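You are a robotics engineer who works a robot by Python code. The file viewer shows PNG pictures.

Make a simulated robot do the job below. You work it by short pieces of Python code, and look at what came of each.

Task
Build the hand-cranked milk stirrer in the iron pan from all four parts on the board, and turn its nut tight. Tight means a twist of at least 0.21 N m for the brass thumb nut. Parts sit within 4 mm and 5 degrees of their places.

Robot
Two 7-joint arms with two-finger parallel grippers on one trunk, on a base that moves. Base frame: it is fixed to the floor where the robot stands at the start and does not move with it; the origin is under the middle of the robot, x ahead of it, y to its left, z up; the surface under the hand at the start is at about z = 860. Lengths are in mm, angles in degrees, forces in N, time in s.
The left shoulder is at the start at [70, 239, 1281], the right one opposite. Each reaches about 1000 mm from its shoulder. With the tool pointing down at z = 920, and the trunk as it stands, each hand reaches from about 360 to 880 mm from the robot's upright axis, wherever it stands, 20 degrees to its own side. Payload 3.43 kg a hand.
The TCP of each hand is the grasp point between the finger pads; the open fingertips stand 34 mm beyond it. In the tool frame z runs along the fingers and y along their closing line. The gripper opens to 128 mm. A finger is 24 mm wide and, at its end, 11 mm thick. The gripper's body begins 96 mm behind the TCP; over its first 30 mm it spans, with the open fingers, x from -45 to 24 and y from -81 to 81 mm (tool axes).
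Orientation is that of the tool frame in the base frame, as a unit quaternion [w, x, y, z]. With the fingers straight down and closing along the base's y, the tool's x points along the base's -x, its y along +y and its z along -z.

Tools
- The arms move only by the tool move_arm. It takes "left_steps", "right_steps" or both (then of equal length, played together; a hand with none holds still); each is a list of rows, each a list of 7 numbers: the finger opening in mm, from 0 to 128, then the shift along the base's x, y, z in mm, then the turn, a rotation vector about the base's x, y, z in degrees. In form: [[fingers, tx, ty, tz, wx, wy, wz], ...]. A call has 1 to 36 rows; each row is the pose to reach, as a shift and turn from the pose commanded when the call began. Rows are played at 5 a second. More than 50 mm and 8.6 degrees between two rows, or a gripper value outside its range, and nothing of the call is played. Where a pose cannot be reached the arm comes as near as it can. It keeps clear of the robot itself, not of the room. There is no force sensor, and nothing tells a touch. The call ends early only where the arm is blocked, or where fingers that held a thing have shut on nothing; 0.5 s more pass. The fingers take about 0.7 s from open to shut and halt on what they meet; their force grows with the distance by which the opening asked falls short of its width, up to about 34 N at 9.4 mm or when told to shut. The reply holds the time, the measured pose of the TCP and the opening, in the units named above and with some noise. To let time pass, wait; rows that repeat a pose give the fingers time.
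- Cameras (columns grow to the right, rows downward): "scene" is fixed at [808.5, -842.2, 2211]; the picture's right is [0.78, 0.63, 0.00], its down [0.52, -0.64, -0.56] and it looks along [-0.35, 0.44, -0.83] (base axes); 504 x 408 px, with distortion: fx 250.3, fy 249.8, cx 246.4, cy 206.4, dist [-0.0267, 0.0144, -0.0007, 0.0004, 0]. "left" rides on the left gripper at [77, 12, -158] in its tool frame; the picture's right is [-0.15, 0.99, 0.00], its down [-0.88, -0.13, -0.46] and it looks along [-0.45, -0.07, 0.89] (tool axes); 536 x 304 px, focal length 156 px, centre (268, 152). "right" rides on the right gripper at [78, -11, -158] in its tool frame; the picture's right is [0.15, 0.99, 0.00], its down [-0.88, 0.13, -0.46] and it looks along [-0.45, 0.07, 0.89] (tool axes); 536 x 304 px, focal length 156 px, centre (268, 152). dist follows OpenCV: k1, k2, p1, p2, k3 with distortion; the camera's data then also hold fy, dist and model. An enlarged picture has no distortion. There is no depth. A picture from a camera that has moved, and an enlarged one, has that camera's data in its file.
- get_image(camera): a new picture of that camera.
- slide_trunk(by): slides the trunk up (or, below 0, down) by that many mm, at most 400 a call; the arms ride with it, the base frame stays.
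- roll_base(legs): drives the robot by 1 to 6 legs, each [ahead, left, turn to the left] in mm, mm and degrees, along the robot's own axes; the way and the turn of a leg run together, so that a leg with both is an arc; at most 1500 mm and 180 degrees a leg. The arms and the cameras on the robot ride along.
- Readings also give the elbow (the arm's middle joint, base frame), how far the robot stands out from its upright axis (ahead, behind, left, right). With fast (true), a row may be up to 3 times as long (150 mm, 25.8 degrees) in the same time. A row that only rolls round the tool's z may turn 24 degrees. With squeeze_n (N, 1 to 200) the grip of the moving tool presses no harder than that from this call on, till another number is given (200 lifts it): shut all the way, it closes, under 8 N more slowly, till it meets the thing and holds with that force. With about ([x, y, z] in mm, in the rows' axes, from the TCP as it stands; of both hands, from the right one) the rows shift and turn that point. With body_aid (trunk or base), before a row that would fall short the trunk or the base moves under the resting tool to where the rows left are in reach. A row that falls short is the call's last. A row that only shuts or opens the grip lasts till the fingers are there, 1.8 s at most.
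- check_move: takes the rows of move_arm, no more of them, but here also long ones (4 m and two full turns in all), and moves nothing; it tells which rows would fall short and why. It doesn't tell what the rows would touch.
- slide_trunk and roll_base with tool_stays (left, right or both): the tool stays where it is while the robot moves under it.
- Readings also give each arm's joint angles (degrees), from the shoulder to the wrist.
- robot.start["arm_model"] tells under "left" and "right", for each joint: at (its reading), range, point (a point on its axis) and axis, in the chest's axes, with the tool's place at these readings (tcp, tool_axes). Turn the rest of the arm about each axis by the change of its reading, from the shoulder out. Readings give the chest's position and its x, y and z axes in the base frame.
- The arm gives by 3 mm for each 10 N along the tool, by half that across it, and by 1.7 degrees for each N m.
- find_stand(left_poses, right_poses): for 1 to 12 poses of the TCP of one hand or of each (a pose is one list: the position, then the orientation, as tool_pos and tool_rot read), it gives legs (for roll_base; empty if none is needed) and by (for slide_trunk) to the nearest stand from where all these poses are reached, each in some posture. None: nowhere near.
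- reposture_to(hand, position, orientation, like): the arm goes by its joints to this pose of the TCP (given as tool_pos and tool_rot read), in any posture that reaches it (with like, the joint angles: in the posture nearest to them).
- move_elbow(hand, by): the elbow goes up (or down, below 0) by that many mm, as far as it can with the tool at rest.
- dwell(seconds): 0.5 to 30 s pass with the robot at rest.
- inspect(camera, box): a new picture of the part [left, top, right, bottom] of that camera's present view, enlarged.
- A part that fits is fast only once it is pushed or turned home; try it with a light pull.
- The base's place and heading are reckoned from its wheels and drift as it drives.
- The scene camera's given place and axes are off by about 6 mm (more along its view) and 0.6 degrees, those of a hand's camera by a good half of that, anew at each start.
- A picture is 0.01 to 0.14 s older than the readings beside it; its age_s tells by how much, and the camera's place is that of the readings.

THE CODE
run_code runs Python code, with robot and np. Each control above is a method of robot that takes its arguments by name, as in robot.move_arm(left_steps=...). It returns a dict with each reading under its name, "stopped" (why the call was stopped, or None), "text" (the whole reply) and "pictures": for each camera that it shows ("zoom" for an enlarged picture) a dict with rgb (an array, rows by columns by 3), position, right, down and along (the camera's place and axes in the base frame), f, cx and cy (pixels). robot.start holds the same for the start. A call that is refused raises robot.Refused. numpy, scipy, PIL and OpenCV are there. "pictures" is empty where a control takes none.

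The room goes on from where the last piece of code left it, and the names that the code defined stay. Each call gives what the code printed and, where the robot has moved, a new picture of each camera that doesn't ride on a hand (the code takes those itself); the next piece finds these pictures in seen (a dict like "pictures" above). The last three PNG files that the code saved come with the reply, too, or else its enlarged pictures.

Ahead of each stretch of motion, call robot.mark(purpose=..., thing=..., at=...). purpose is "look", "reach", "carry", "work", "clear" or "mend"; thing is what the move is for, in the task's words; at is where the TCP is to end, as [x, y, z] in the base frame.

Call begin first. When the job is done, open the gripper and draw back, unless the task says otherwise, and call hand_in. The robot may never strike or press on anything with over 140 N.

Request:
begin()

```text
The code runs in /workdir/runs/start0.
time_s: 0.0
left_tool_pos: [518.1, -63.2, 1208.1]
left_tool_rot: [0.001, 0.0, 1.0, 0.001]
left_grip_width: 127.8
left_joint angles: [98.6, 7.4, -74.9, 96.8, -79.4, 104.8, -88.2]
left_elbow: [494.8, 265.6, 1354.9]
right_tool_pos: [373.2, -472.8, 1241.3]
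right_tool_rot: [-0.002, 0.0, 1.0, 0.0]
right_grip_width: 127.8
right_joint angles: [10.7, 115.1, 4.8, 123.7, -60.7, 89.1, -147.9]
right_elbow: [70.6, -626.5, 1464.4]
trunk travel left (down, up): [-761.0, 179.0]
robot x, y, heading: [4.9, -1.8, -0.1]
stands out: [586.0, 299.0, 325.0, 716.0]
chest position: [4.3, -2.0, 1280.1]
chest axes: [[1.0, 0.0, -0.0032], [0.0, 1.0, 0.002], [0.0032, -0.002, 1.0]]
at 0 s; pictures: scene
```

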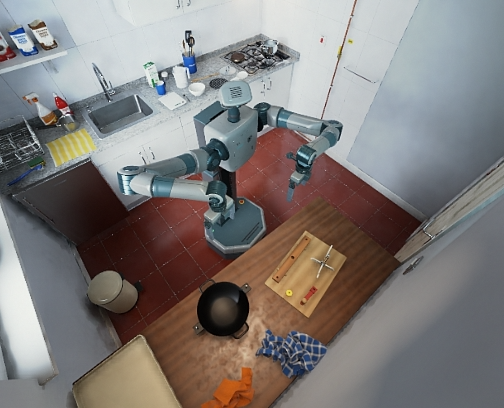

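```python
from PIL import Image
import json
print(robot.start.keys())
print(robot.start['arm_model'])
def sv(p,name,scale=1):
    im=Image.fromarray(np.asarray(p['rgb']).astype('uint8'))
    if scale!=1: im=im.resize((int(im.width*scale),int(im.height*scale)),Image.LANCZOS)
    im.save(name)
r=robot.inspect(camera='scene',box=[255,220,355,320]); print(r['text']); Z1=r['pictures']['zoom']; print({k:v for k,v in Z1.items() if k!='rgb'},Z1['rgb'].shape); sv(Z1,'a.png')
r=robot.inspect(camera='scene',box=[180,265,270,355]); Z2=r['pictures']['zoom']; sv(Z2,'b.png')
r=robot.get_image(camera='left'); L0=r['pictures']['left']; 
r=robot.get_image(camera='right'); R0=r['pictures']['right']; 
Image.fromarray(np.vstack([L0['rgb'],R0['rgb']])).resize((1072,1216)).save('c.png')
```

```text
dict_keys(['stopped', 'text', 'time_s', 'left_tool_pos', 'left_tool_rot', 'left_grip_width', 'left_joint angles', 'left_elbow', 'right_tool_pos', 'right_tool_rot', 'right_grip_width', 'right_joint angles', 'right_elbow', 'trunk travel left (down, up)', 'robot x, y, heading', 'stands out', 'chest position', 'chest axes', 'pictures', 'arm_model'])
{'left': {'at': [98.62, 7.45, -74.92, 96.78, -79.4, 104.82, -88.17], 'range': [[-66.0, 170.0], [-23.0, 147.0], [-147.0, 147.0], [2.0, 144.0], [-164.0, 164.0], [-115.0, 115.0], [-172.0, 172.0]], 'point': [[65.9, 165.9, 0.2], [65.9, 242.0, 0.1], [191.9, 258.7, 19.5], [488.5, 266.4, 74.0], [517.1, 163.0, 107.9], [509.6, -58.0, 167.0], [509.9, -58.2, 112.0]], 'axis': [[0.0, -1.0, 0.002], [-0.153, 0.002, 0.9882], [-0.9799, -0.1299, -0.1514], [0.1811, -0.26, -0.9485], [0.0325, 0.9655, -0.2584], [0.9995, -0.0321, 0.0056], [-0.0055, 0.0029, 1.0]], 'slides': [False, False, False, False, False, False, False], 'tcp': [510.9, -58.7, -69.0], 'tool_axes': [[-1.0, 0.0001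, -0.0055], [0.0002, 1.0, -0.0029], [0.0055, -0.0029, -1.0]]}, 'right': {'at': [10.74, 115.07, 4.8, 123.66, -60.72, 89.11, -147.9], 'range': [[-66.0, 170.0], [-23.0, 147.0], [-147.0, 147.0], [2.0, 144.0], [-164.0, 164.0], [-115.0, 115.0], [-172.0, 172.0]], 'point': [[65.9, -160.7, 0.9], [65.9, -236.9, 1.0], [55.6, -353.2, 54.7], [63.0, -623.4, 188.6], [169.5, -590.1, 203.4], [363.3, -468.4, 200.5], [363.6, -468.6, 145.5]], 'axis': [[0.0, -1.0, 0.002], [-0.9819, -0.0004, -0.1895], [-0.0803, -0.905, 0.4178], [-0.2532, 0.4239, 0.8696], [0.8469, 0.5315, -0.0126], [-0.5316, 0.847, -0.0053], [0.0053, -0.0029, -1.0]], 'slides': [False, False, False, False, False, False, False], 'tcp': [364.6, -469.1, -35.5], 'tool_axes': [[-1.0, -0.0004, -0.0053], [-0.0003, 1.0, -0.0029], [0.0053, -0.0029, -1.0]]}}
4.03 times; it has an f, cx and cy of its own
{'position': array([ 808.5, -842.2, 2211. ]), 'right': array([0.7788, 0.6272, 0.    ]), 'down': array([ 0.5192, -0.6448, -0.5609]), 'along': array([-0.3518,  0.4369, -0.8279]), 'f': 1009.3, 'cx': 13.9, 'cy': -55.0, 'age_s': 0.033} (408, 504, 3)
at 0 s; pictures: a.png, b.png, c.png
```

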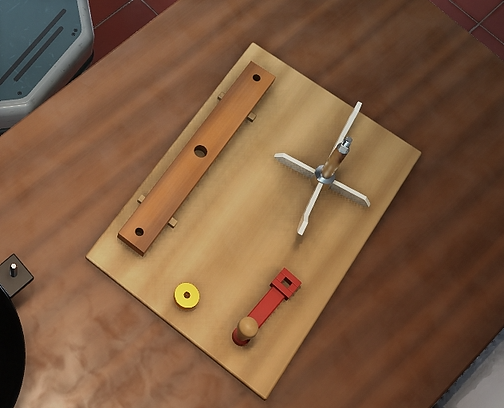

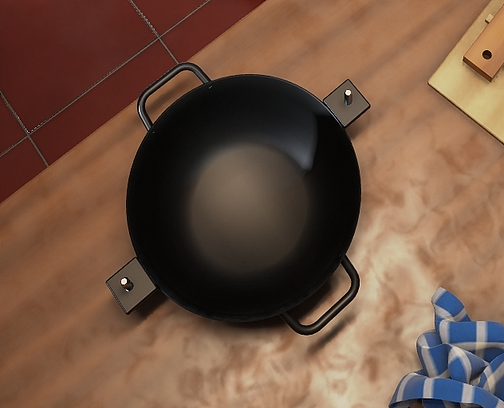

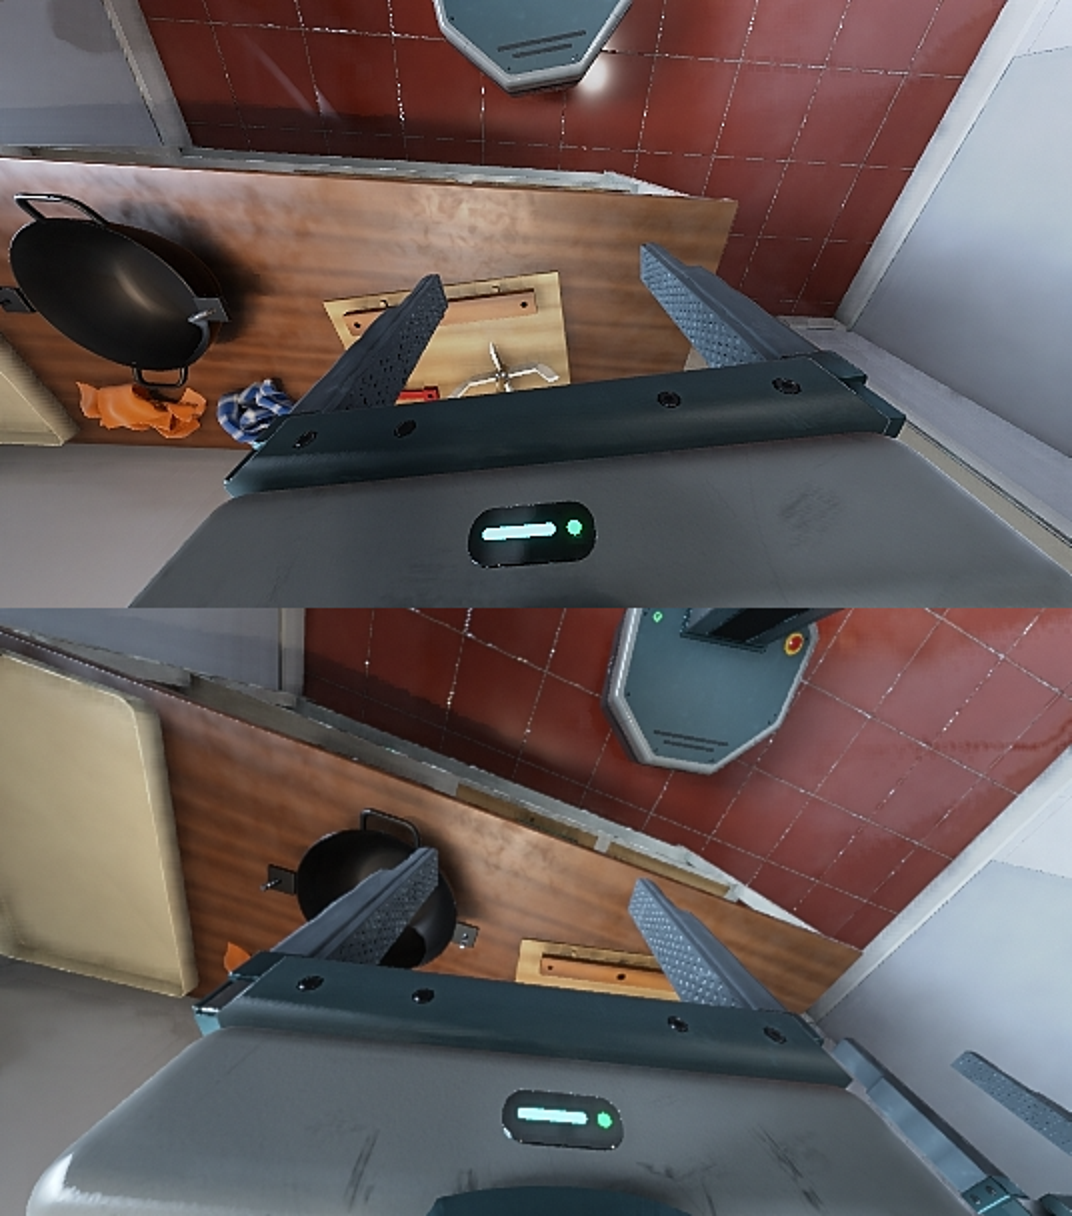

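```python
def zoom(cam,c,w,h=None):
    if h is None: h=w*(408/504 if cam=='scene' else 304/536)
    r=robot.inspect(camera=cam,box=[c[0]-w/2,c[1]-h/2,c[0]+w/2,c[1]+h/2]); return r['pictures']['zoom']
Za=zoom('scene',(322,262),50); sv(Za,'a.png',2)
Zb=zoom('scene',(302,294),50); sv(Zb,'b.png',2)
Zc=zoom('scene',(292,259),66); sv(Zc,'c.png',2)
for z in (Za,Zb,Zc): print({k:v for k,v in z.items() if k!='rgb'})
print({k:v for k,v in L0.items() if k!='rgb'});print({k:v for k,v in R0.items() if k!='rgb'})
```

```text
{'position': array([ 808.5, -842.2, 2211. ]), 'right': array([0.7788, 0.6272, 0.    ]), 'down': array([ 0.5192, -0.6448, -0.5609]), 'along': array([-0.3518,  0.4369, -0.8279]), 'f': 2498.5, 'cx': -506.2, 'cy': -355.3, 'age_s': 0.033}
{'position': array([ 808.5, -842.2, 2211. ]), 'right': array([0.7788, 0.6272, 0.    ]), 'down': array([ 0.5192, -0.6448, -0.5609]), 'along': array([-0.3518,  0.4369, -0.8279]), 'f': 2488.4, 'cx': -303.9, 'cy': -673.7, 'age_s': 0.033}
{'position': array([ 808.5, -842.2, 2211. ]), 'right': array([0.7788, 0.6272, 0.    ]), 'down': array([ 0.5192, -0.6448, -0.5609]), 'along': array([-0.3518,  0.4369, -0.8279]), 'f': 1894.1, 'cx': -94.8, 'cy': -196.4, 'age_s': 0.033}
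{'position': array([ 441.2,  -53.1, 1366.6]), 'right': array([0.1474, 0.9891, 0.001 ]), 'down': array([ 0.8811, -0.1318,  0.4544]), 'along': array([ 0.4495, -0.0662, -0.8909]), 'f': 156.1, 'cx': 268.0, 'cy': 152.0, 'age_s': 0.037}
{'position': array([ 295.3, -485.9, 1399. ]), 'right': array([-0.1471,  0.9891,  0.0022]), 'down': array([0.8808, 0.1301, 0.4552]), 'along': array([ 0.45  ,  0.0689, -0.8904]), 'f': 156.1, 'cx': 268.0, 'cy': 152.0, 'age_s': 0.03}
at 0 s; pictures: a.png, b.png, c.png
```

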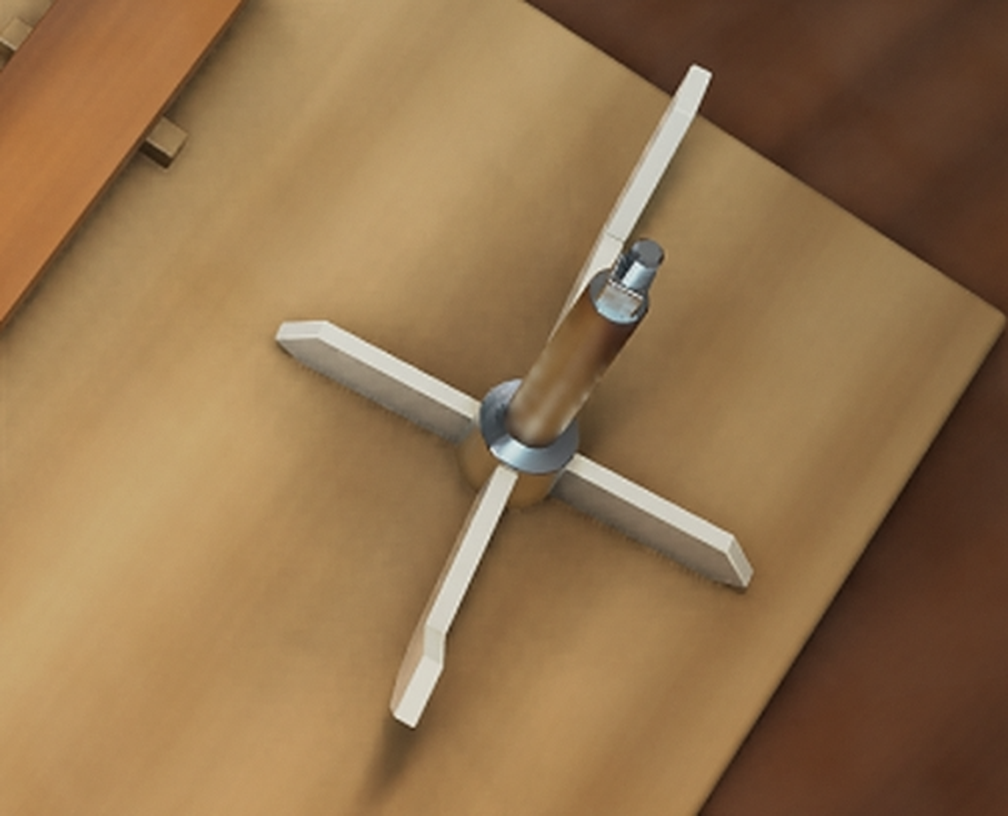

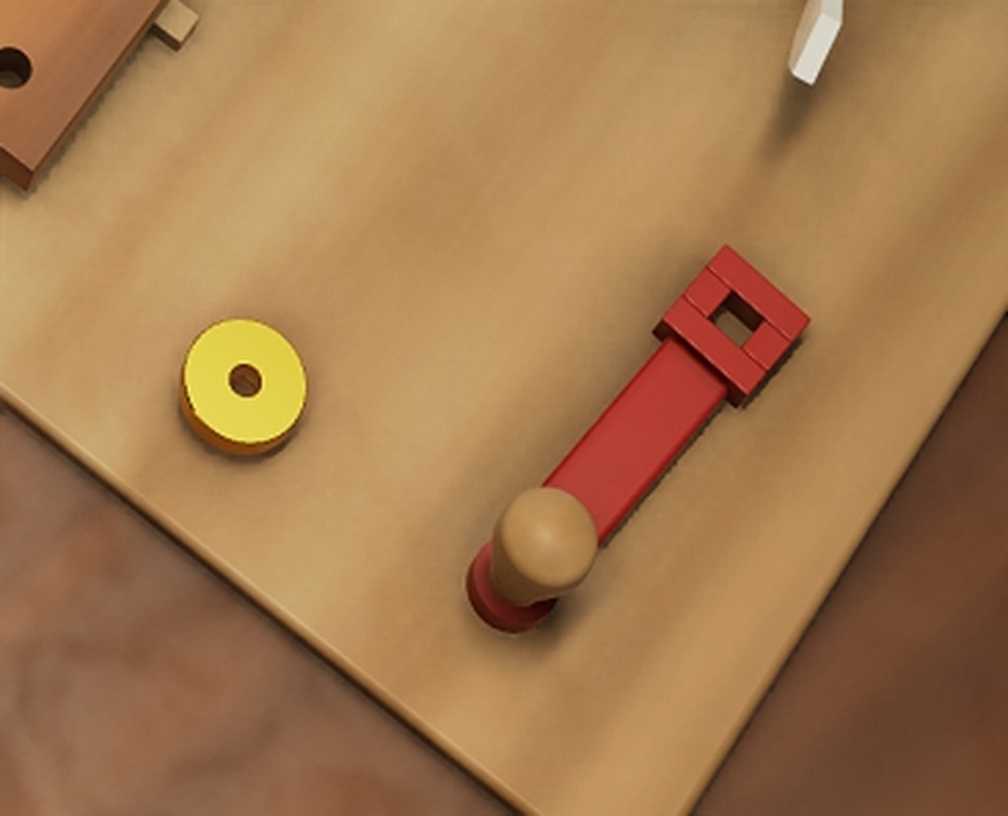

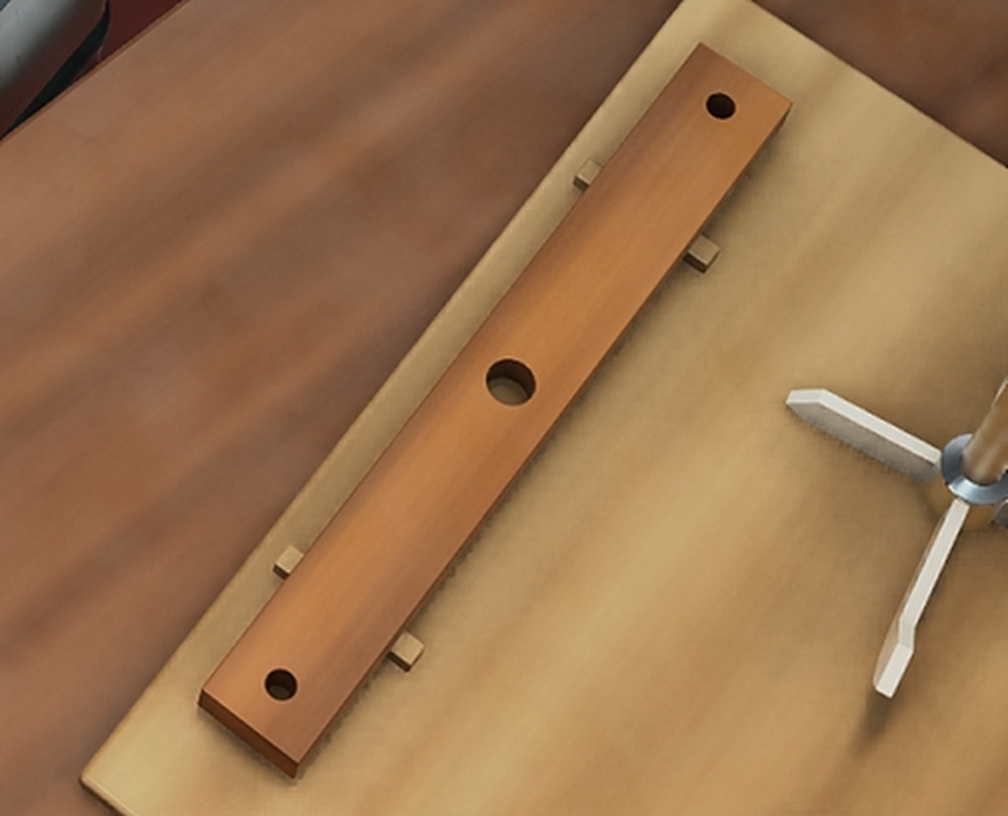

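```python
Zd=zoom('scene',(242,291),40); Ze=zoom('scene',(200,328),40)
Image.fromarray(np.hstack([Zd['rgb'],Ze['rgb']])).resize((2016,816),Image.LANCZOS).save('a.png')
La=zoom('left',(225,170),140); sv(La,'b.png',2)
Lb=zoom('left',(75,148),150); sv(Lb,'c.png',2)
for z in (La,Lb): print({k:v for k,v in z.items() if k!='rgb'},z['rgb'].shape)
```

```text
{'position': array([ 441.2,  -53.1, 1366.6]), 'right': array([0.1474, 0.9891, 0.001 ]), 'down': array([ 0.8811, -0.1318,  0.4544]), 'along': array([ 0.4495, -0.0662, -0.8909]), 'f': 597.7, 'cx': 432.6, 'cy': 83.1, 'age_s': 0.037} (304, 536, 3)
{'position': array([ 441.2,  -53.1, 1366.6]), 'right': array([0.1474, 0.9891, 0.001 ]), 'down': array([ 0.8811, -0.1318,  0.4544]), 'along': array([ 0.4495, -0.0662, -0.8909]), 'f': 557.9, 'cx': 957.7, 'cy': 166.3, 'age_s': 0.037} (304, 536, 3)
at 0 s; pictures: b.png, c.png
```

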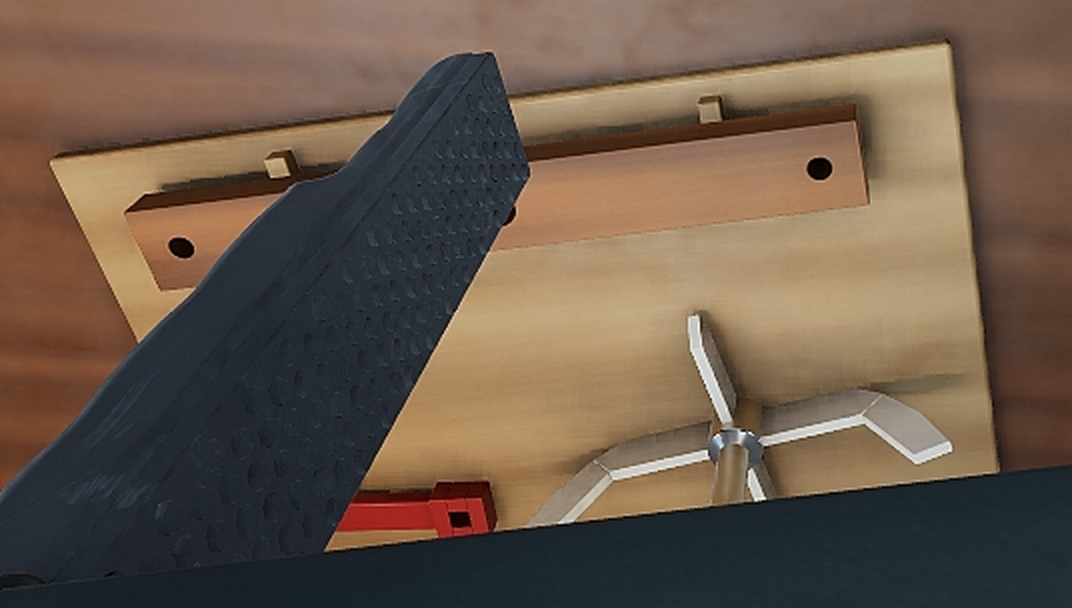

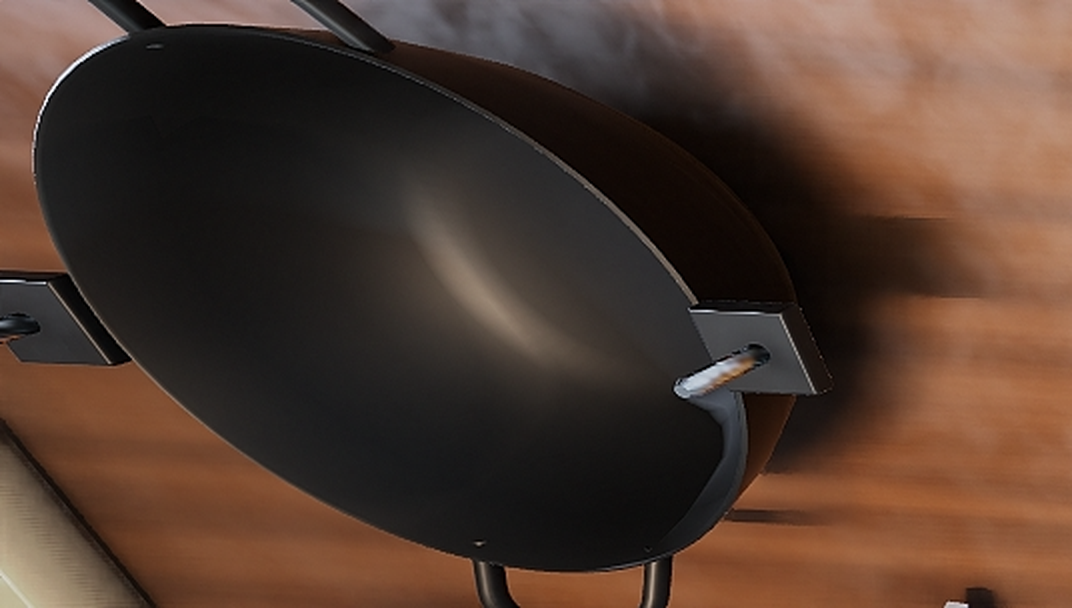

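View /workdir/runs/start0/a.png

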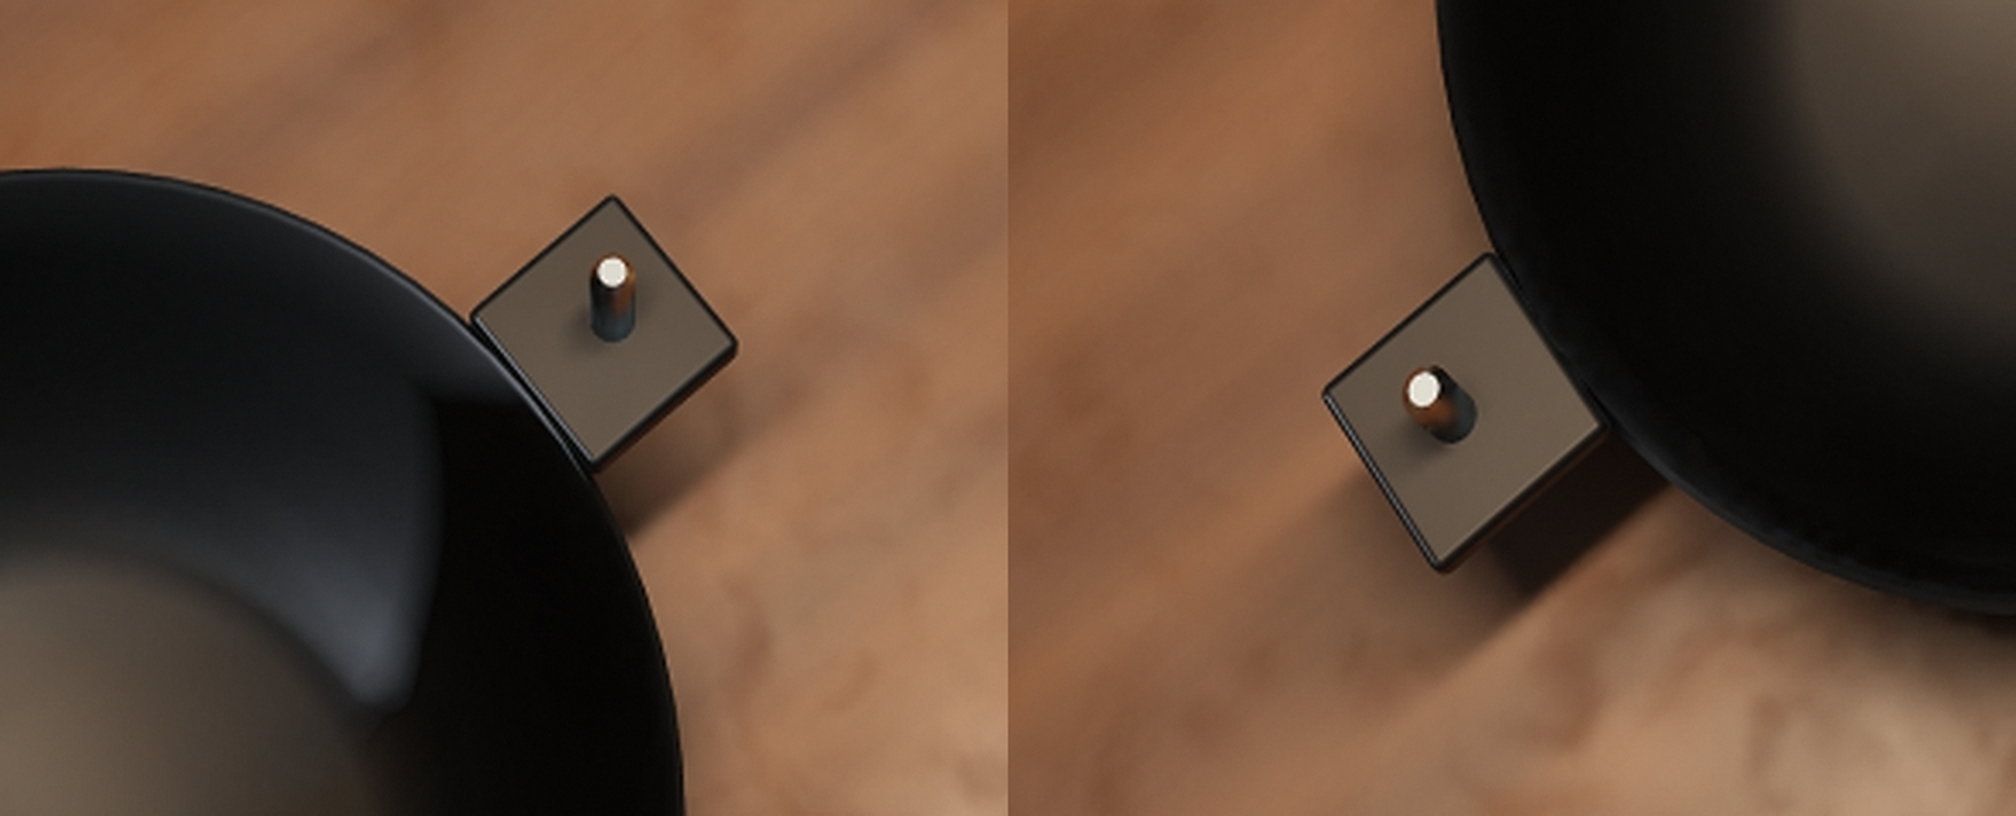

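```python
Ra=zoom('right',(150,140),90); sv(Ra,'d.png',2)
Rb=zoom('right',(255,168),90); sv(Rb,'e.png',2)
Lc=zoom('left',(45,148),90); sv(Lc,'f.png',2)
```

```text
at 0 s; pictures: d.png, e.png, f.png
```

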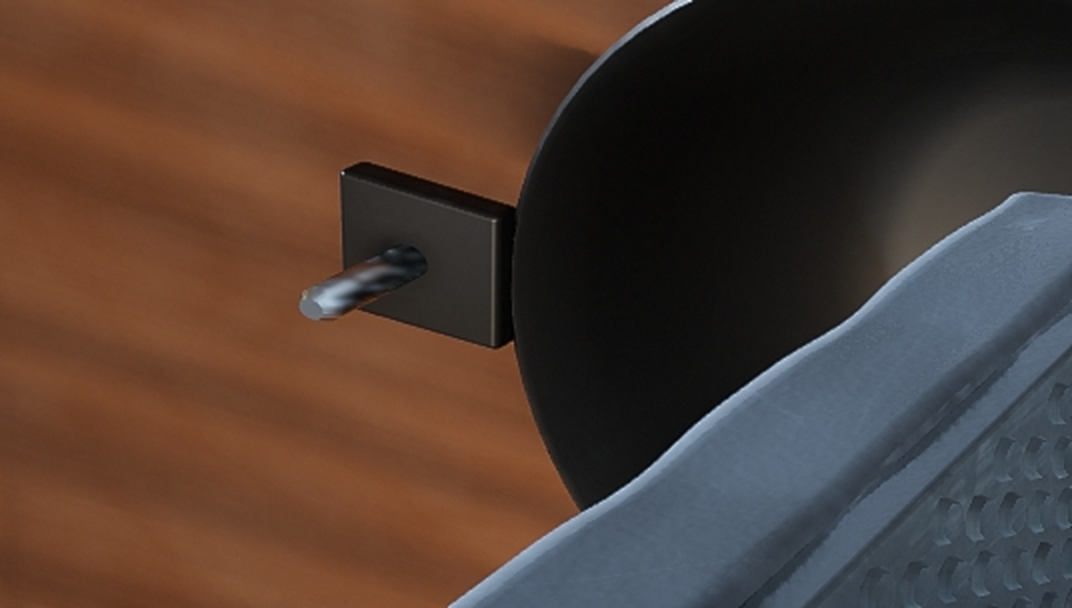

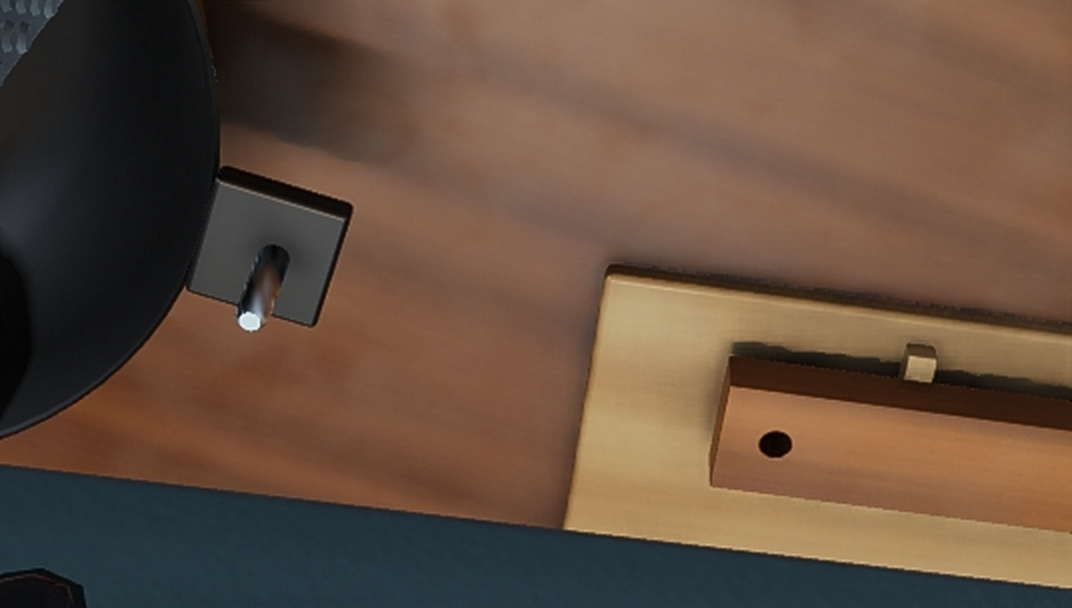

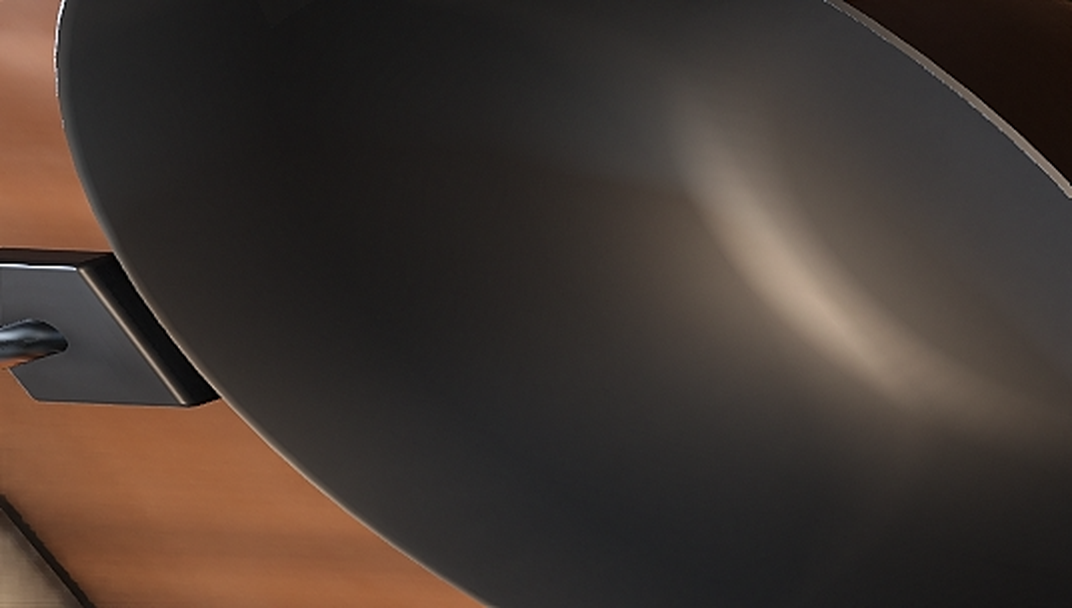

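```python
def ray(p,u,v,s=2):
    u=u/s; v=v/s
    d=np.array(p['along'])+np.array(p['right'])*(u-p['cx'])/p['f']+np.array(p['down'])*(v-p['cy'])/p['f']
    return np.array(p['position'],float), d/np.linalg.norm(d)
def onz(p,u,v,z,s=2):
    o,d=ray(p,u,v,s); return o+d*(z-o[2])/d[2]
def tri(*rs):
    A=np.zeros((3,3));b=np.zeros(3)
    for o,d in rs:
        M=np.eye(3)-np.outer(d,d);A+=M;b+=M@o
    x=np.linalg.solve(A,b)
    return x.round(1),[round(float(np.linalg.norm(np.cross(x-o,d))),1) for o,d in rs]
def proj(p,X,s=2):
    q=np.array(X,float)-p['position']; z=q@p['along']
    return np.array([p['cx']+p['f']*(q@p['right'])/z,p['cy']+p['f']*(q@p['down'])/z]).T*s
np.set_printoptions(suppress=True,precision=2,linewidth=150)
print('pinL top',tri(ray(Zd,612,271),ray(Rb,250,321),ray(Lb,682,390)), tri(ray(Rb,250,321),ray(Lb,682,390)))
print('pinL base',tri(ray(Zd,613,320),ray(Rb,273,258),ray(Lb,756,355)), tri(ray(Rb,273,258),ray(Lb,756,355)))
print('pinR top',tri(ray(Ze,1423-1008,388),ray(Ra,311,308)))
print('pinR base',tri(ray(Ze,1453-1008,418),ray(Ra,406,262),ray(Lc,40,338)),tri(ray(Ra,406,262),ray(Lc,40,338)))
print('holeR',tri(ray(Zc,281,684),ray(La,181,247),ray(Rb,775,443)),tri(ray(La,181,247),ray(Rb,775,443)))
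print('holeL',tri(ray(Zc,720,105),ray(La,819,168)))
print('crank hole',tri(ray(Zb,736,318),ray(La,460,519)))
print('board corner',tri(ray(Zc,80,778),ray(La,50,160),ray(Rb,607,274)),tri(ray(La,50,160),ray(Rb,607,274)))
print('hub top',tri(ray(Za,530,425),ray(La,735,447)))
print('blade tip',tri(ray(Za,280,333),ray(La,693,317)))
print('long tip',tri(ray(Za,702,69),ray(La,950,446)))
```

```text
pinL top (array([ 582.7, -560.4,  988. ]), [1.5, 1.8, 2.9]) (array([ 584. , -560.7,  986.9]), [2.2, 2.2])
pinL base (array([ 583.2, -560.6,  956.8]), [1.5, 2.4, 3.6]) (array([ 584.5, -561. ,  955.6]), [2.9, 2.9])
pinR top (array([ 524.2, -846.4,  985.8]), [0.0, 0.0])
pinR base (array([ 526.3, -846.4,  957. ]), [0.9, 2.7, 3.2]) (array([ 527.1, -847.3,  956.1]), [2.9, 2.9])
holeR (array([ 667.7, -401.1,  899.3]), [2.1, 3.8, 1.9]) (array([ 670.2, -401.4,  896.9]), [2.6, 2.6])
holeL (array([ 670.6, -109.7,  902.2]), [3.3, 3.3])
crank hole (array([ 852.9, -331.8,  890.2]), [3.4, 3.4])
board corner (array([ 628.5, -463.7,  870.3]), [2.0, 3.7, 1.9]) (array([ 630.7, -464.3,  867.9]), [2.6, 2.6])
hub top (array([ 819.2, -176.3,  900.8]), [2.6, 2.6])
blade tip (array([ 751.9, -186.1,  881.6]), [3.5, 3.5])
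long tip (array([805.2, -70.1, 934.6]), [3.2, 3.2])
at 0 s; pictures: none, as the robot has not moved
```

```python
Zf=zoom('scene',(250,280),260); sv(Zf,'a.png',2)
Ld=zoom('left',(268,60),268); sv(Ld,'b.png',2)
Rc=zoom('right',(300,90),268); sv(Rc,'c.png',2)
def vert(p,u,v,xy,s=2):
    o,d=ray(p,u,v,s); t=((np.array(xy)-o[:2])@d[:2])/(d[:2]@d[:2]); X=o+t*d; return X
hub=onz(Za,530,425,900); print(hub)
print('stud top',vert(Za,646,252,hub[:2]),'shoulder',vert(Za,620,297,hub[:2]))
D=np.linalg.norm(hub-Za['position']); print(D)
print('nut',onz(Zb,245,380,885),np.linalg.norm(onz(Zb,183,380,885)-onz(Zb,307,380,885)))
print('crank',onz(Zb,736,318,885),onz(Zb,512,585,878),[onz(Zb,*q,885) for q in [(726,245),(810,319),(747,395),(661,318)]])
print([onz(Zb,*q,885) for q in [(733,291),(764,319),(741,346),(709,319)]])
print('bridge',[onz(Zc,*q,899) for q in [(701,43),(792,103),(298,763),(202,689)]])
for i in range(4):
    r=robot.get_image(camera='left'); print(r['text'],r['pictures']['left']['position'],r['pictures']['left']['along'].tolist(), list(r.keys()))
```

```text
Traceback (most recent call last):
  File "code6", line 2, in <module>
    Ld=zoom('left',(268,60),268); sv(Ld,'b.png',2)
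  File "code2", line 3, in zoom
    r=robot.inspect(camera=cam,box=[c[0]-w/2,c[1]-h/2,c[0]+w/2,c[1]+h/2]); return r['pictures']['zoom']
Refused: -16.0 is not a number from 0 to 304
at 0 s; pictures: a.png
```

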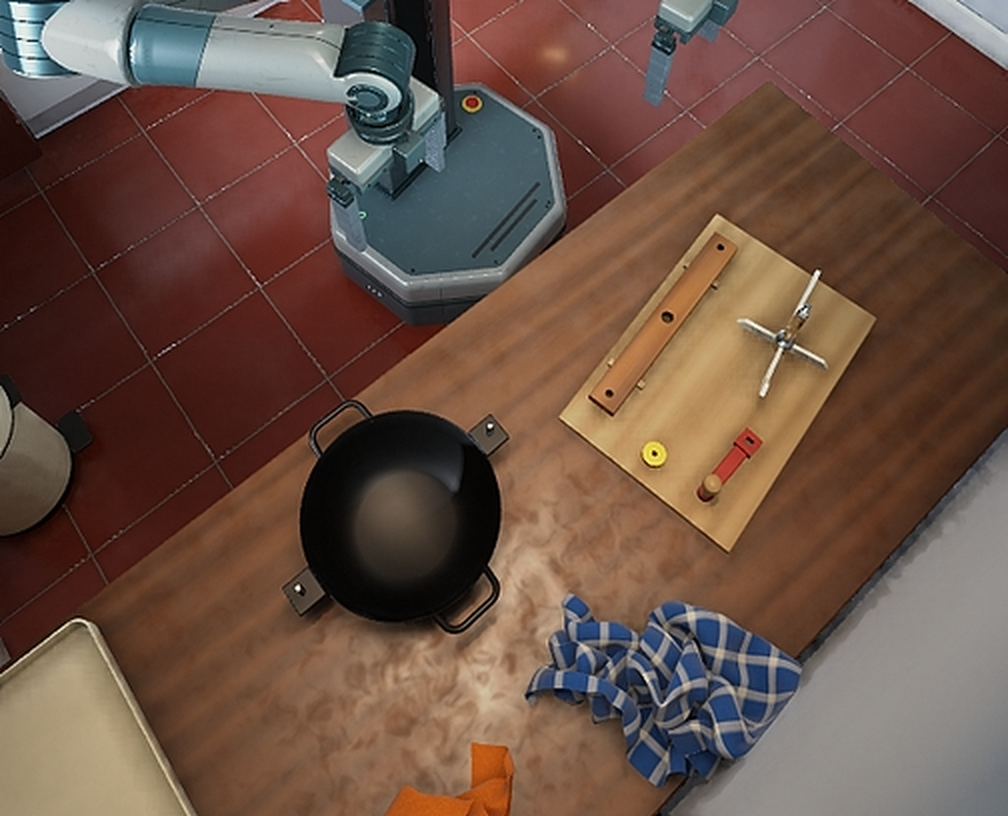

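```python
def zoom(cam,c,w,h=None):
    W,H=(504,408) if cam=='scene' else (536,304)
    if h is None: h=w*H/W
    x=min(max(c[0],w/2),W-w/2); y=min(max(c[1],h/2),H-h/2)
    r=robot.inspect(camera=cam,box=[float(max(0,x-w/2)),float(max(0,y-h/2)),float(min(W,x+w/2)),float(min(H,y+h/2))]); return r['pictures']['zoom']
Ld=zoom('left',(268,60),268); sv(Ld,'b.png',2)
Rc=zoom('right',(300,90),268); sv(Rc,'c.png',2)
def vert(p,u,v,xy,s=2):
    o,d=ray(p,u,v,s); t=((np.array(xy)-o[:2])@d[:2])/(d[:2]@d[:2]); X=o+t*d; return X
hub=onz(Za,530,425,900); print(hub)
print('stud top',vert(Za,646,252,hub[:2]),'shoulder',vert(Za,620,297,hub[:2]))
D=np.linalg.norm(hub-Za['position']); print(D)
print('nut',onz(Zb,245,380,885),np.linalg.norm(onz(Zb,183,380,885)-onz(Zb,307,380,885)))
print('crank',onz(Zb,736,318,885),onz(Zb,512,585,878),[onz(Zb,*q,885) for q in [(726,245),(810,319),(747,395),(661,318)]])
print([onz(Zb,*q,885) for q in [(733,291),(764,319),(741,346),(709,319)]])
print('bridge',[onz(Zc,*q,899) for q in [(701,43),(792,103),(298,763),(202,689)]])
print('table',[onz(Zf,*q,860) for q in [(769,81),(450,322),(75,612),(1005,440),(660,812)]])
print('bin',[onz(Zf,*q,z) for q,z in [((92,440),20),((72,450),30),((20,400),300)]])
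for i in range(4):
    r=robot.get_image(camera='left'); print(r['text'],r['pictures']['left']['position'],r['pictures']['left']['along'].tolist(), list(r.keys()))
```

```text
[ 817.53 -178.09  900.  ]
stud top [ 817.02 -178.08 1017.59] shoulder [ 817.98 -178.09  989.9 ]
1469.6419051529135
nut [ 759.04 -426.51  885.  ] 32.30700700396895
crank [ 850.58 -332.37  885.  ] [ 840.41 -424.51  878.  ] [array([ 838.84, -317.42,  885.  ]), array([ 865.83, -320.42,  885.  ]), array([ 862.85, -347.81,  885.  ]), array([ 835.25, -344.71,  885.  ])]
[array([ 846.4 , -326.76,  885.  ]), array([ 856.43, -327.99,  885.  ]), array([ 855.27, -337.85,  885.  ]), array([ 845.19, -337.04,  885.  ])]
bridge [array([648.29, -92.17, 899.  ]), array([689.07, -92.49, 899.  ]), array([ 686.17, -420.77,  899.  ]), array([ 645.14, -420.48,  899.  ])]
table [array([561.84, 244.42, 860.  ]), array([ 414.57, -448.68,  860.  ]), array([  295.54, -1042.97,   860.  ]), array([1128.05,  -97.05,  860.  ]), array([ 985.01, -751.37,  860.  ])]
bin [array([-277.69, -925.85,   20.  ]), array([-289.71, -967.4 ,   30.  ]), array([-316.09, -955.9 ,  300.  ])]
taken [ 441.2  -53.1 1366.6] [0.4495, -0.0662, -0.8909] ['stopped', 'text', 'taken', 'pictures']
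taken [ 441.2  -53.1 1366.6] [0.4495, -0.0662, -0.8909] ['stopped', 'text', 'taken', 'pictures']
taken [ 441.2  -53.1 1366.6] [0.4495, -0.0662, -0.8909] ['stopped', 'text', 'taken', 'pictures']
taken [ 441.2  -53.1 1366.6] [0.4495, -0.0662, -0.8909] ['stopped', 'text', 'taken', 'pictures']
at 0 s; pictures: b.png, c.png
```

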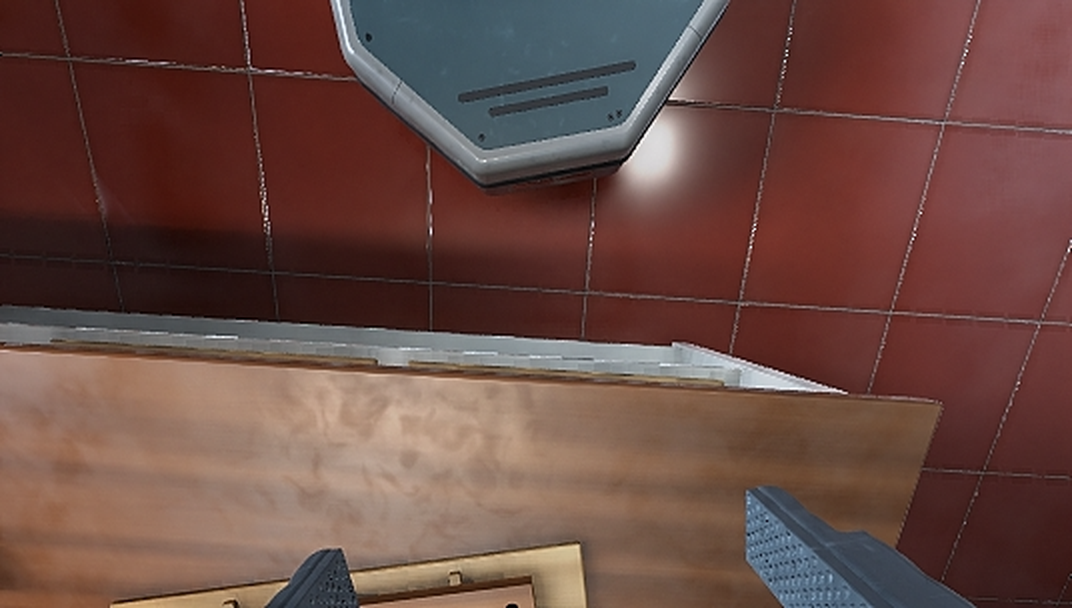

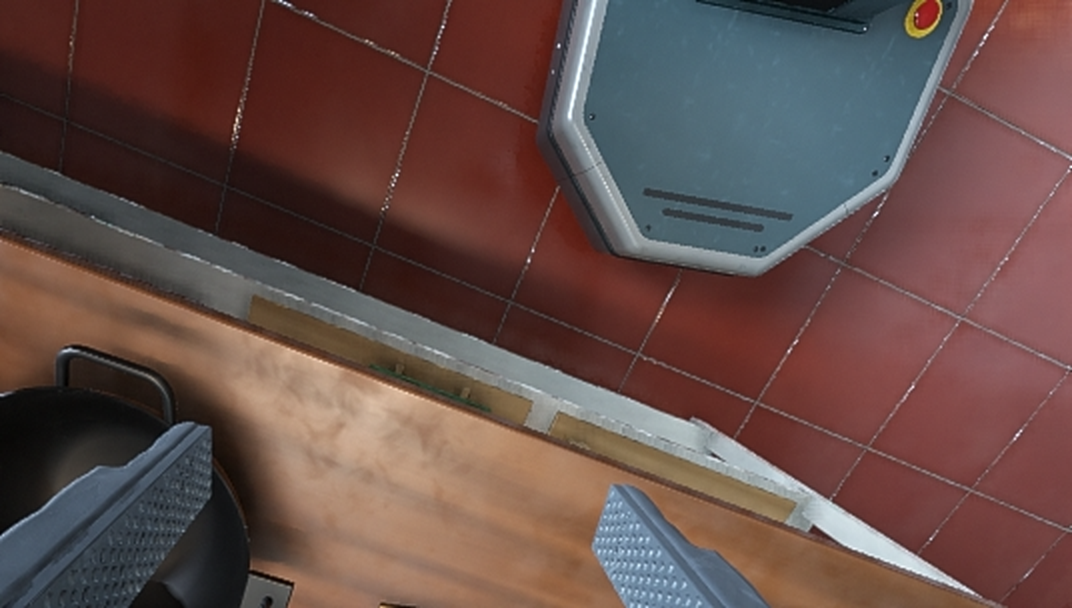

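```python
print([onz(L0,*q,0) for q in [(150,5),(190,145)]])
print([onz(R0,*q,0) for q in [(305,2),(303,88)]])
Zg=zoom('scene',(100,290),200); sv(Zg,'a.png',2)
Rd=zoom('right',(100,60),200); sv(Rd,'b.png',2)
from scipy.spatial.transform import Rotation as Rot
def Rq(q): return Rot.from_quat([q[1],q[2],q[3],q[0]])
def qR(R): 
    q=R.as_quat(); return [float(q[3]),float(q[0]),float(q[1]),float(q[2])]
RD=Rq([0,0,1,0])
def down(yaw): return Rot.from_euler('z',yaw,degrees=True)*RD
def pose(p,R): return [float(x) for x in p]+qR(R)
lp=[pose([818,-178,985],down(0)),pose([668,-256,910],down(0)),pose([846,-370,905],down(-90)),pose([759,-426,905],down(-30)),pose([554,-703,1000],down(-90)),pose([554,-703,1130],down(-30))]
r=robot.find_stand(left_poses=lp); print(r['text'])
```

```text
[array([ -152.45, -1250.39,     0.  ]), array([  243.41, -1385.43,     0.  ])]
[array([  -12.55, -1314.15,     0.  ]), array([  237.8 , -1365.99,     0.  ])]
legs: [[75.0, -375.0, 0.0], [0.0, 0.0, -30.0]]
by: 0.0
at 0 s; pictures: scene, a.png, b.png
```

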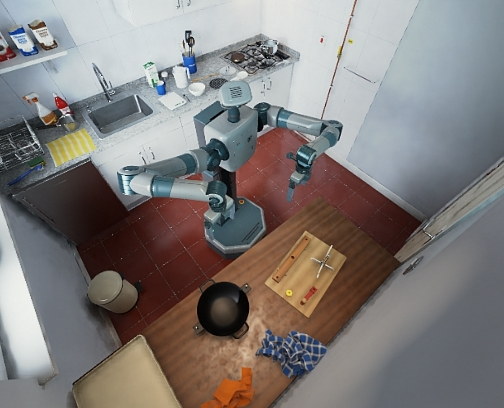

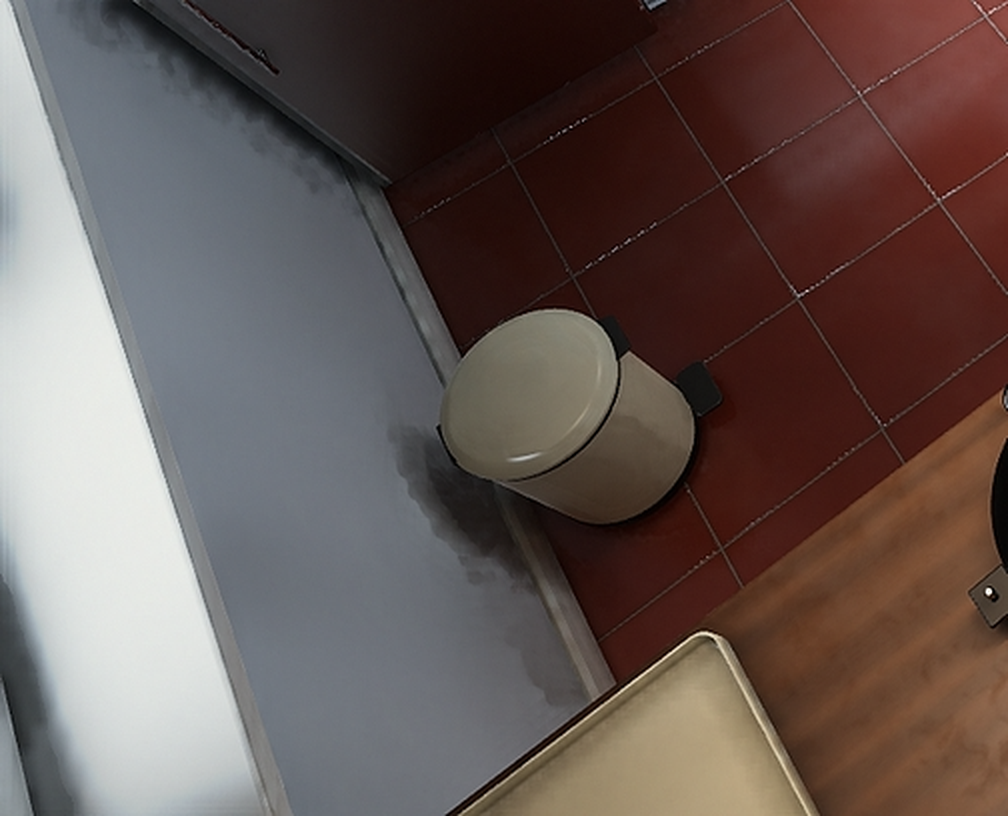

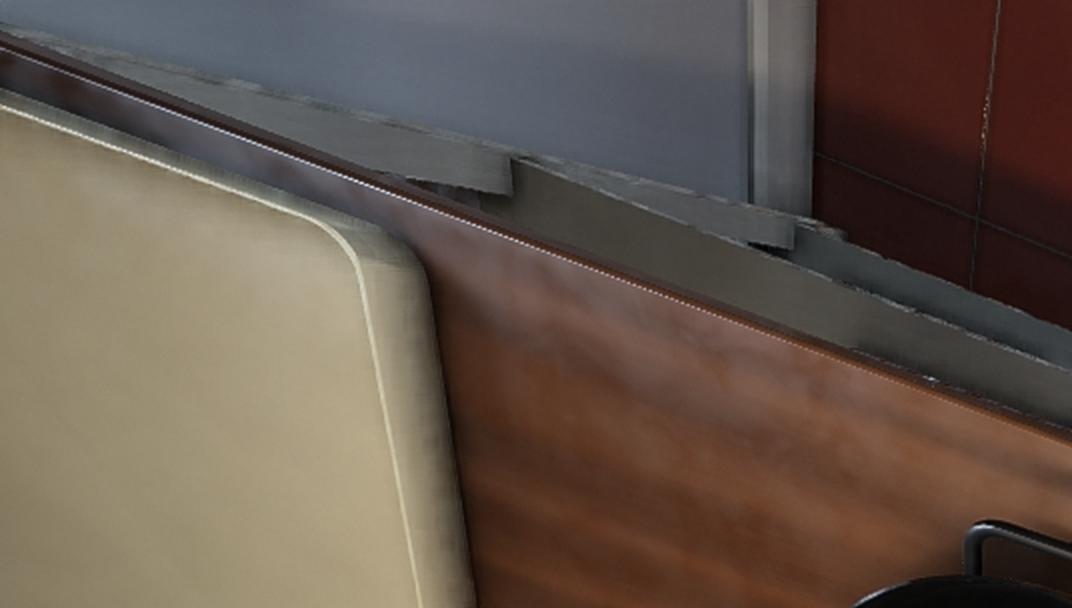

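```python
import time,cv2,datetime,pickle
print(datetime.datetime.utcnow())
V={}
def rawpix(cam,b,X):
    q=np.array(X,float)-b['position']; z=q@b['along']; x=(q@b['right'])/z; y=(q@b['down'])/z
    if cam=='scene':
        r2=x*x+y*y; k=1-0.0267*r2+0.0144*r2*r2
        return np.array([246.4+250.3*x*k,206.4+249.8*y*k]),z
    return np.array([b['cx']+b['f']*x,b['cy']+b['f']*y]),z
def snap(name,cam,pts=(),box=None,k=6,rd=None):
    W,H=(504,408) if cam=='scene' else (536,304)
    if name in V: v=V[name]
    else:
        b=robot.get_image(camera=cam)['pictures'][cam]
        v=V[name]=dict(cam=cam,base=b,tiles=[],boxes=[],stand=STAND,rd=rd if rd is not None else LAST)
    w=W/k;h=H/k
    def add(c):
        x=min(max(c[0],w/2),W-w/2); y=min(max(c[1],h/2),H-h/2)
        v['tiles'].append(zoom(cam,(x,y),w)); v['boxes'].append((x-w/2,y-h/2,x+w/2,y+h/2,k))
    if box is not None:
        nx=int(np.ceil((box[2]-box[0])/(w*.94)));ny=int(np.ceil((box[3]-box[1])/(h*.94)))
        for j in range(ny):
            for i in range(nx): add((box[0]+w*.94*(i+.5),box[1]+h*.94*(j+.5)))
    for X in pts:
        c,z=rawpix(cam,v['base'],X)
        if z<=0 or not(0<c[0]<W and 0<c[1]<H): continue
        m=h*0.25
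        if any(bx[4]>=k and bx[0]+m<c[0]<bx[2]-m and bx[1]+m<c[1]<bx[3]-m for bx in v['boxes']): continue
        add(c)
    return v
STAND=0; LAST={k:v for k,v in robot.start.items() if k!='pictures'}
t=time.time()
snap('S0','scene',box=[185,222,352,345]); snap('L0','left',box=[0,100,380,200]); snap('R0','right',box=[120,95,345,195])
print(time.time()-t,[len(v['tiles']) for v in V.values()])
# reach test: express planned poses as seen from the planned stand
def asnow(p,R,st=(38,-450,-12)):
    Rz=Rot.from_euler('z',-st[2],degrees=True)
    return Rz.apply(np.array(p,float)-[st[0],st[1],0])+[4.9,-1.8,0],Rz*R
def rows_for(hand,poses,tf=None):
    p0=np.array(LAST[hand+'_tool_pos']);R0_=Rq(LAST[hand+'_tool_rot']); out=[]
    for p,R in poses:
        if tf: p,R=tf(p,R)
        out.append([60.]+[float(x) for x in np.array(p)-p0]+[float(x) for x in (R*R0_.inv()).as_rotvec(degrees=True)])
    return out
P=[554,-703]
seq=[([818,-178,1080],down(40)),([818,-178,985],down(40)),([800,-200,1130],down(40)),(P+[1130],down(-13)),(P+[980],down(-13)),(P+[1080],down(-13)),([668,-256,1000],down(0)),([668,-256,912],down(0)),([668,-256,1080],down(0)),(P+[1080],down(-12)),(P+[990],down(-12)),(P+[1080],down(-12)),([850,-332,1000],down(84)),([850,-332,906],down(84)),([820,-360,1080],down(84)),(P+[1080],down(45)),(P+[1020],down(45)),(P+[1100],down(45)),([759,-426,1000],down(150)),([759,-426,906],down(150)),([759,-426,1050],down(150)),(P+[1080],down(255)),(P+[1040],down(255)),(P+[1040],down(150)),(P+[1040],down(45)),(P+[1040],down(-55))]
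print(robot.check_move(left_steps=rows_for('left',seq,asnow))['text'])
```

```text
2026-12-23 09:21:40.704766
14.678431987762451 [6, 15, 9]
Traceback (most recent call last):
  File "code9", line 47, in <module>
    print(robot.check_move(left_steps=rows_for('left',seq,asnow))['text'])
          ~~~~~~~~~~~~~~~~^^^^^^^^^^^^^^^^^^^^^^^^^^^^^^^^^^^^^^^
Refused: row 16 goes too far
at 0 s; pictures: scene, 057_zoom.png, 058_zoom.png, 059_zoom.png
```

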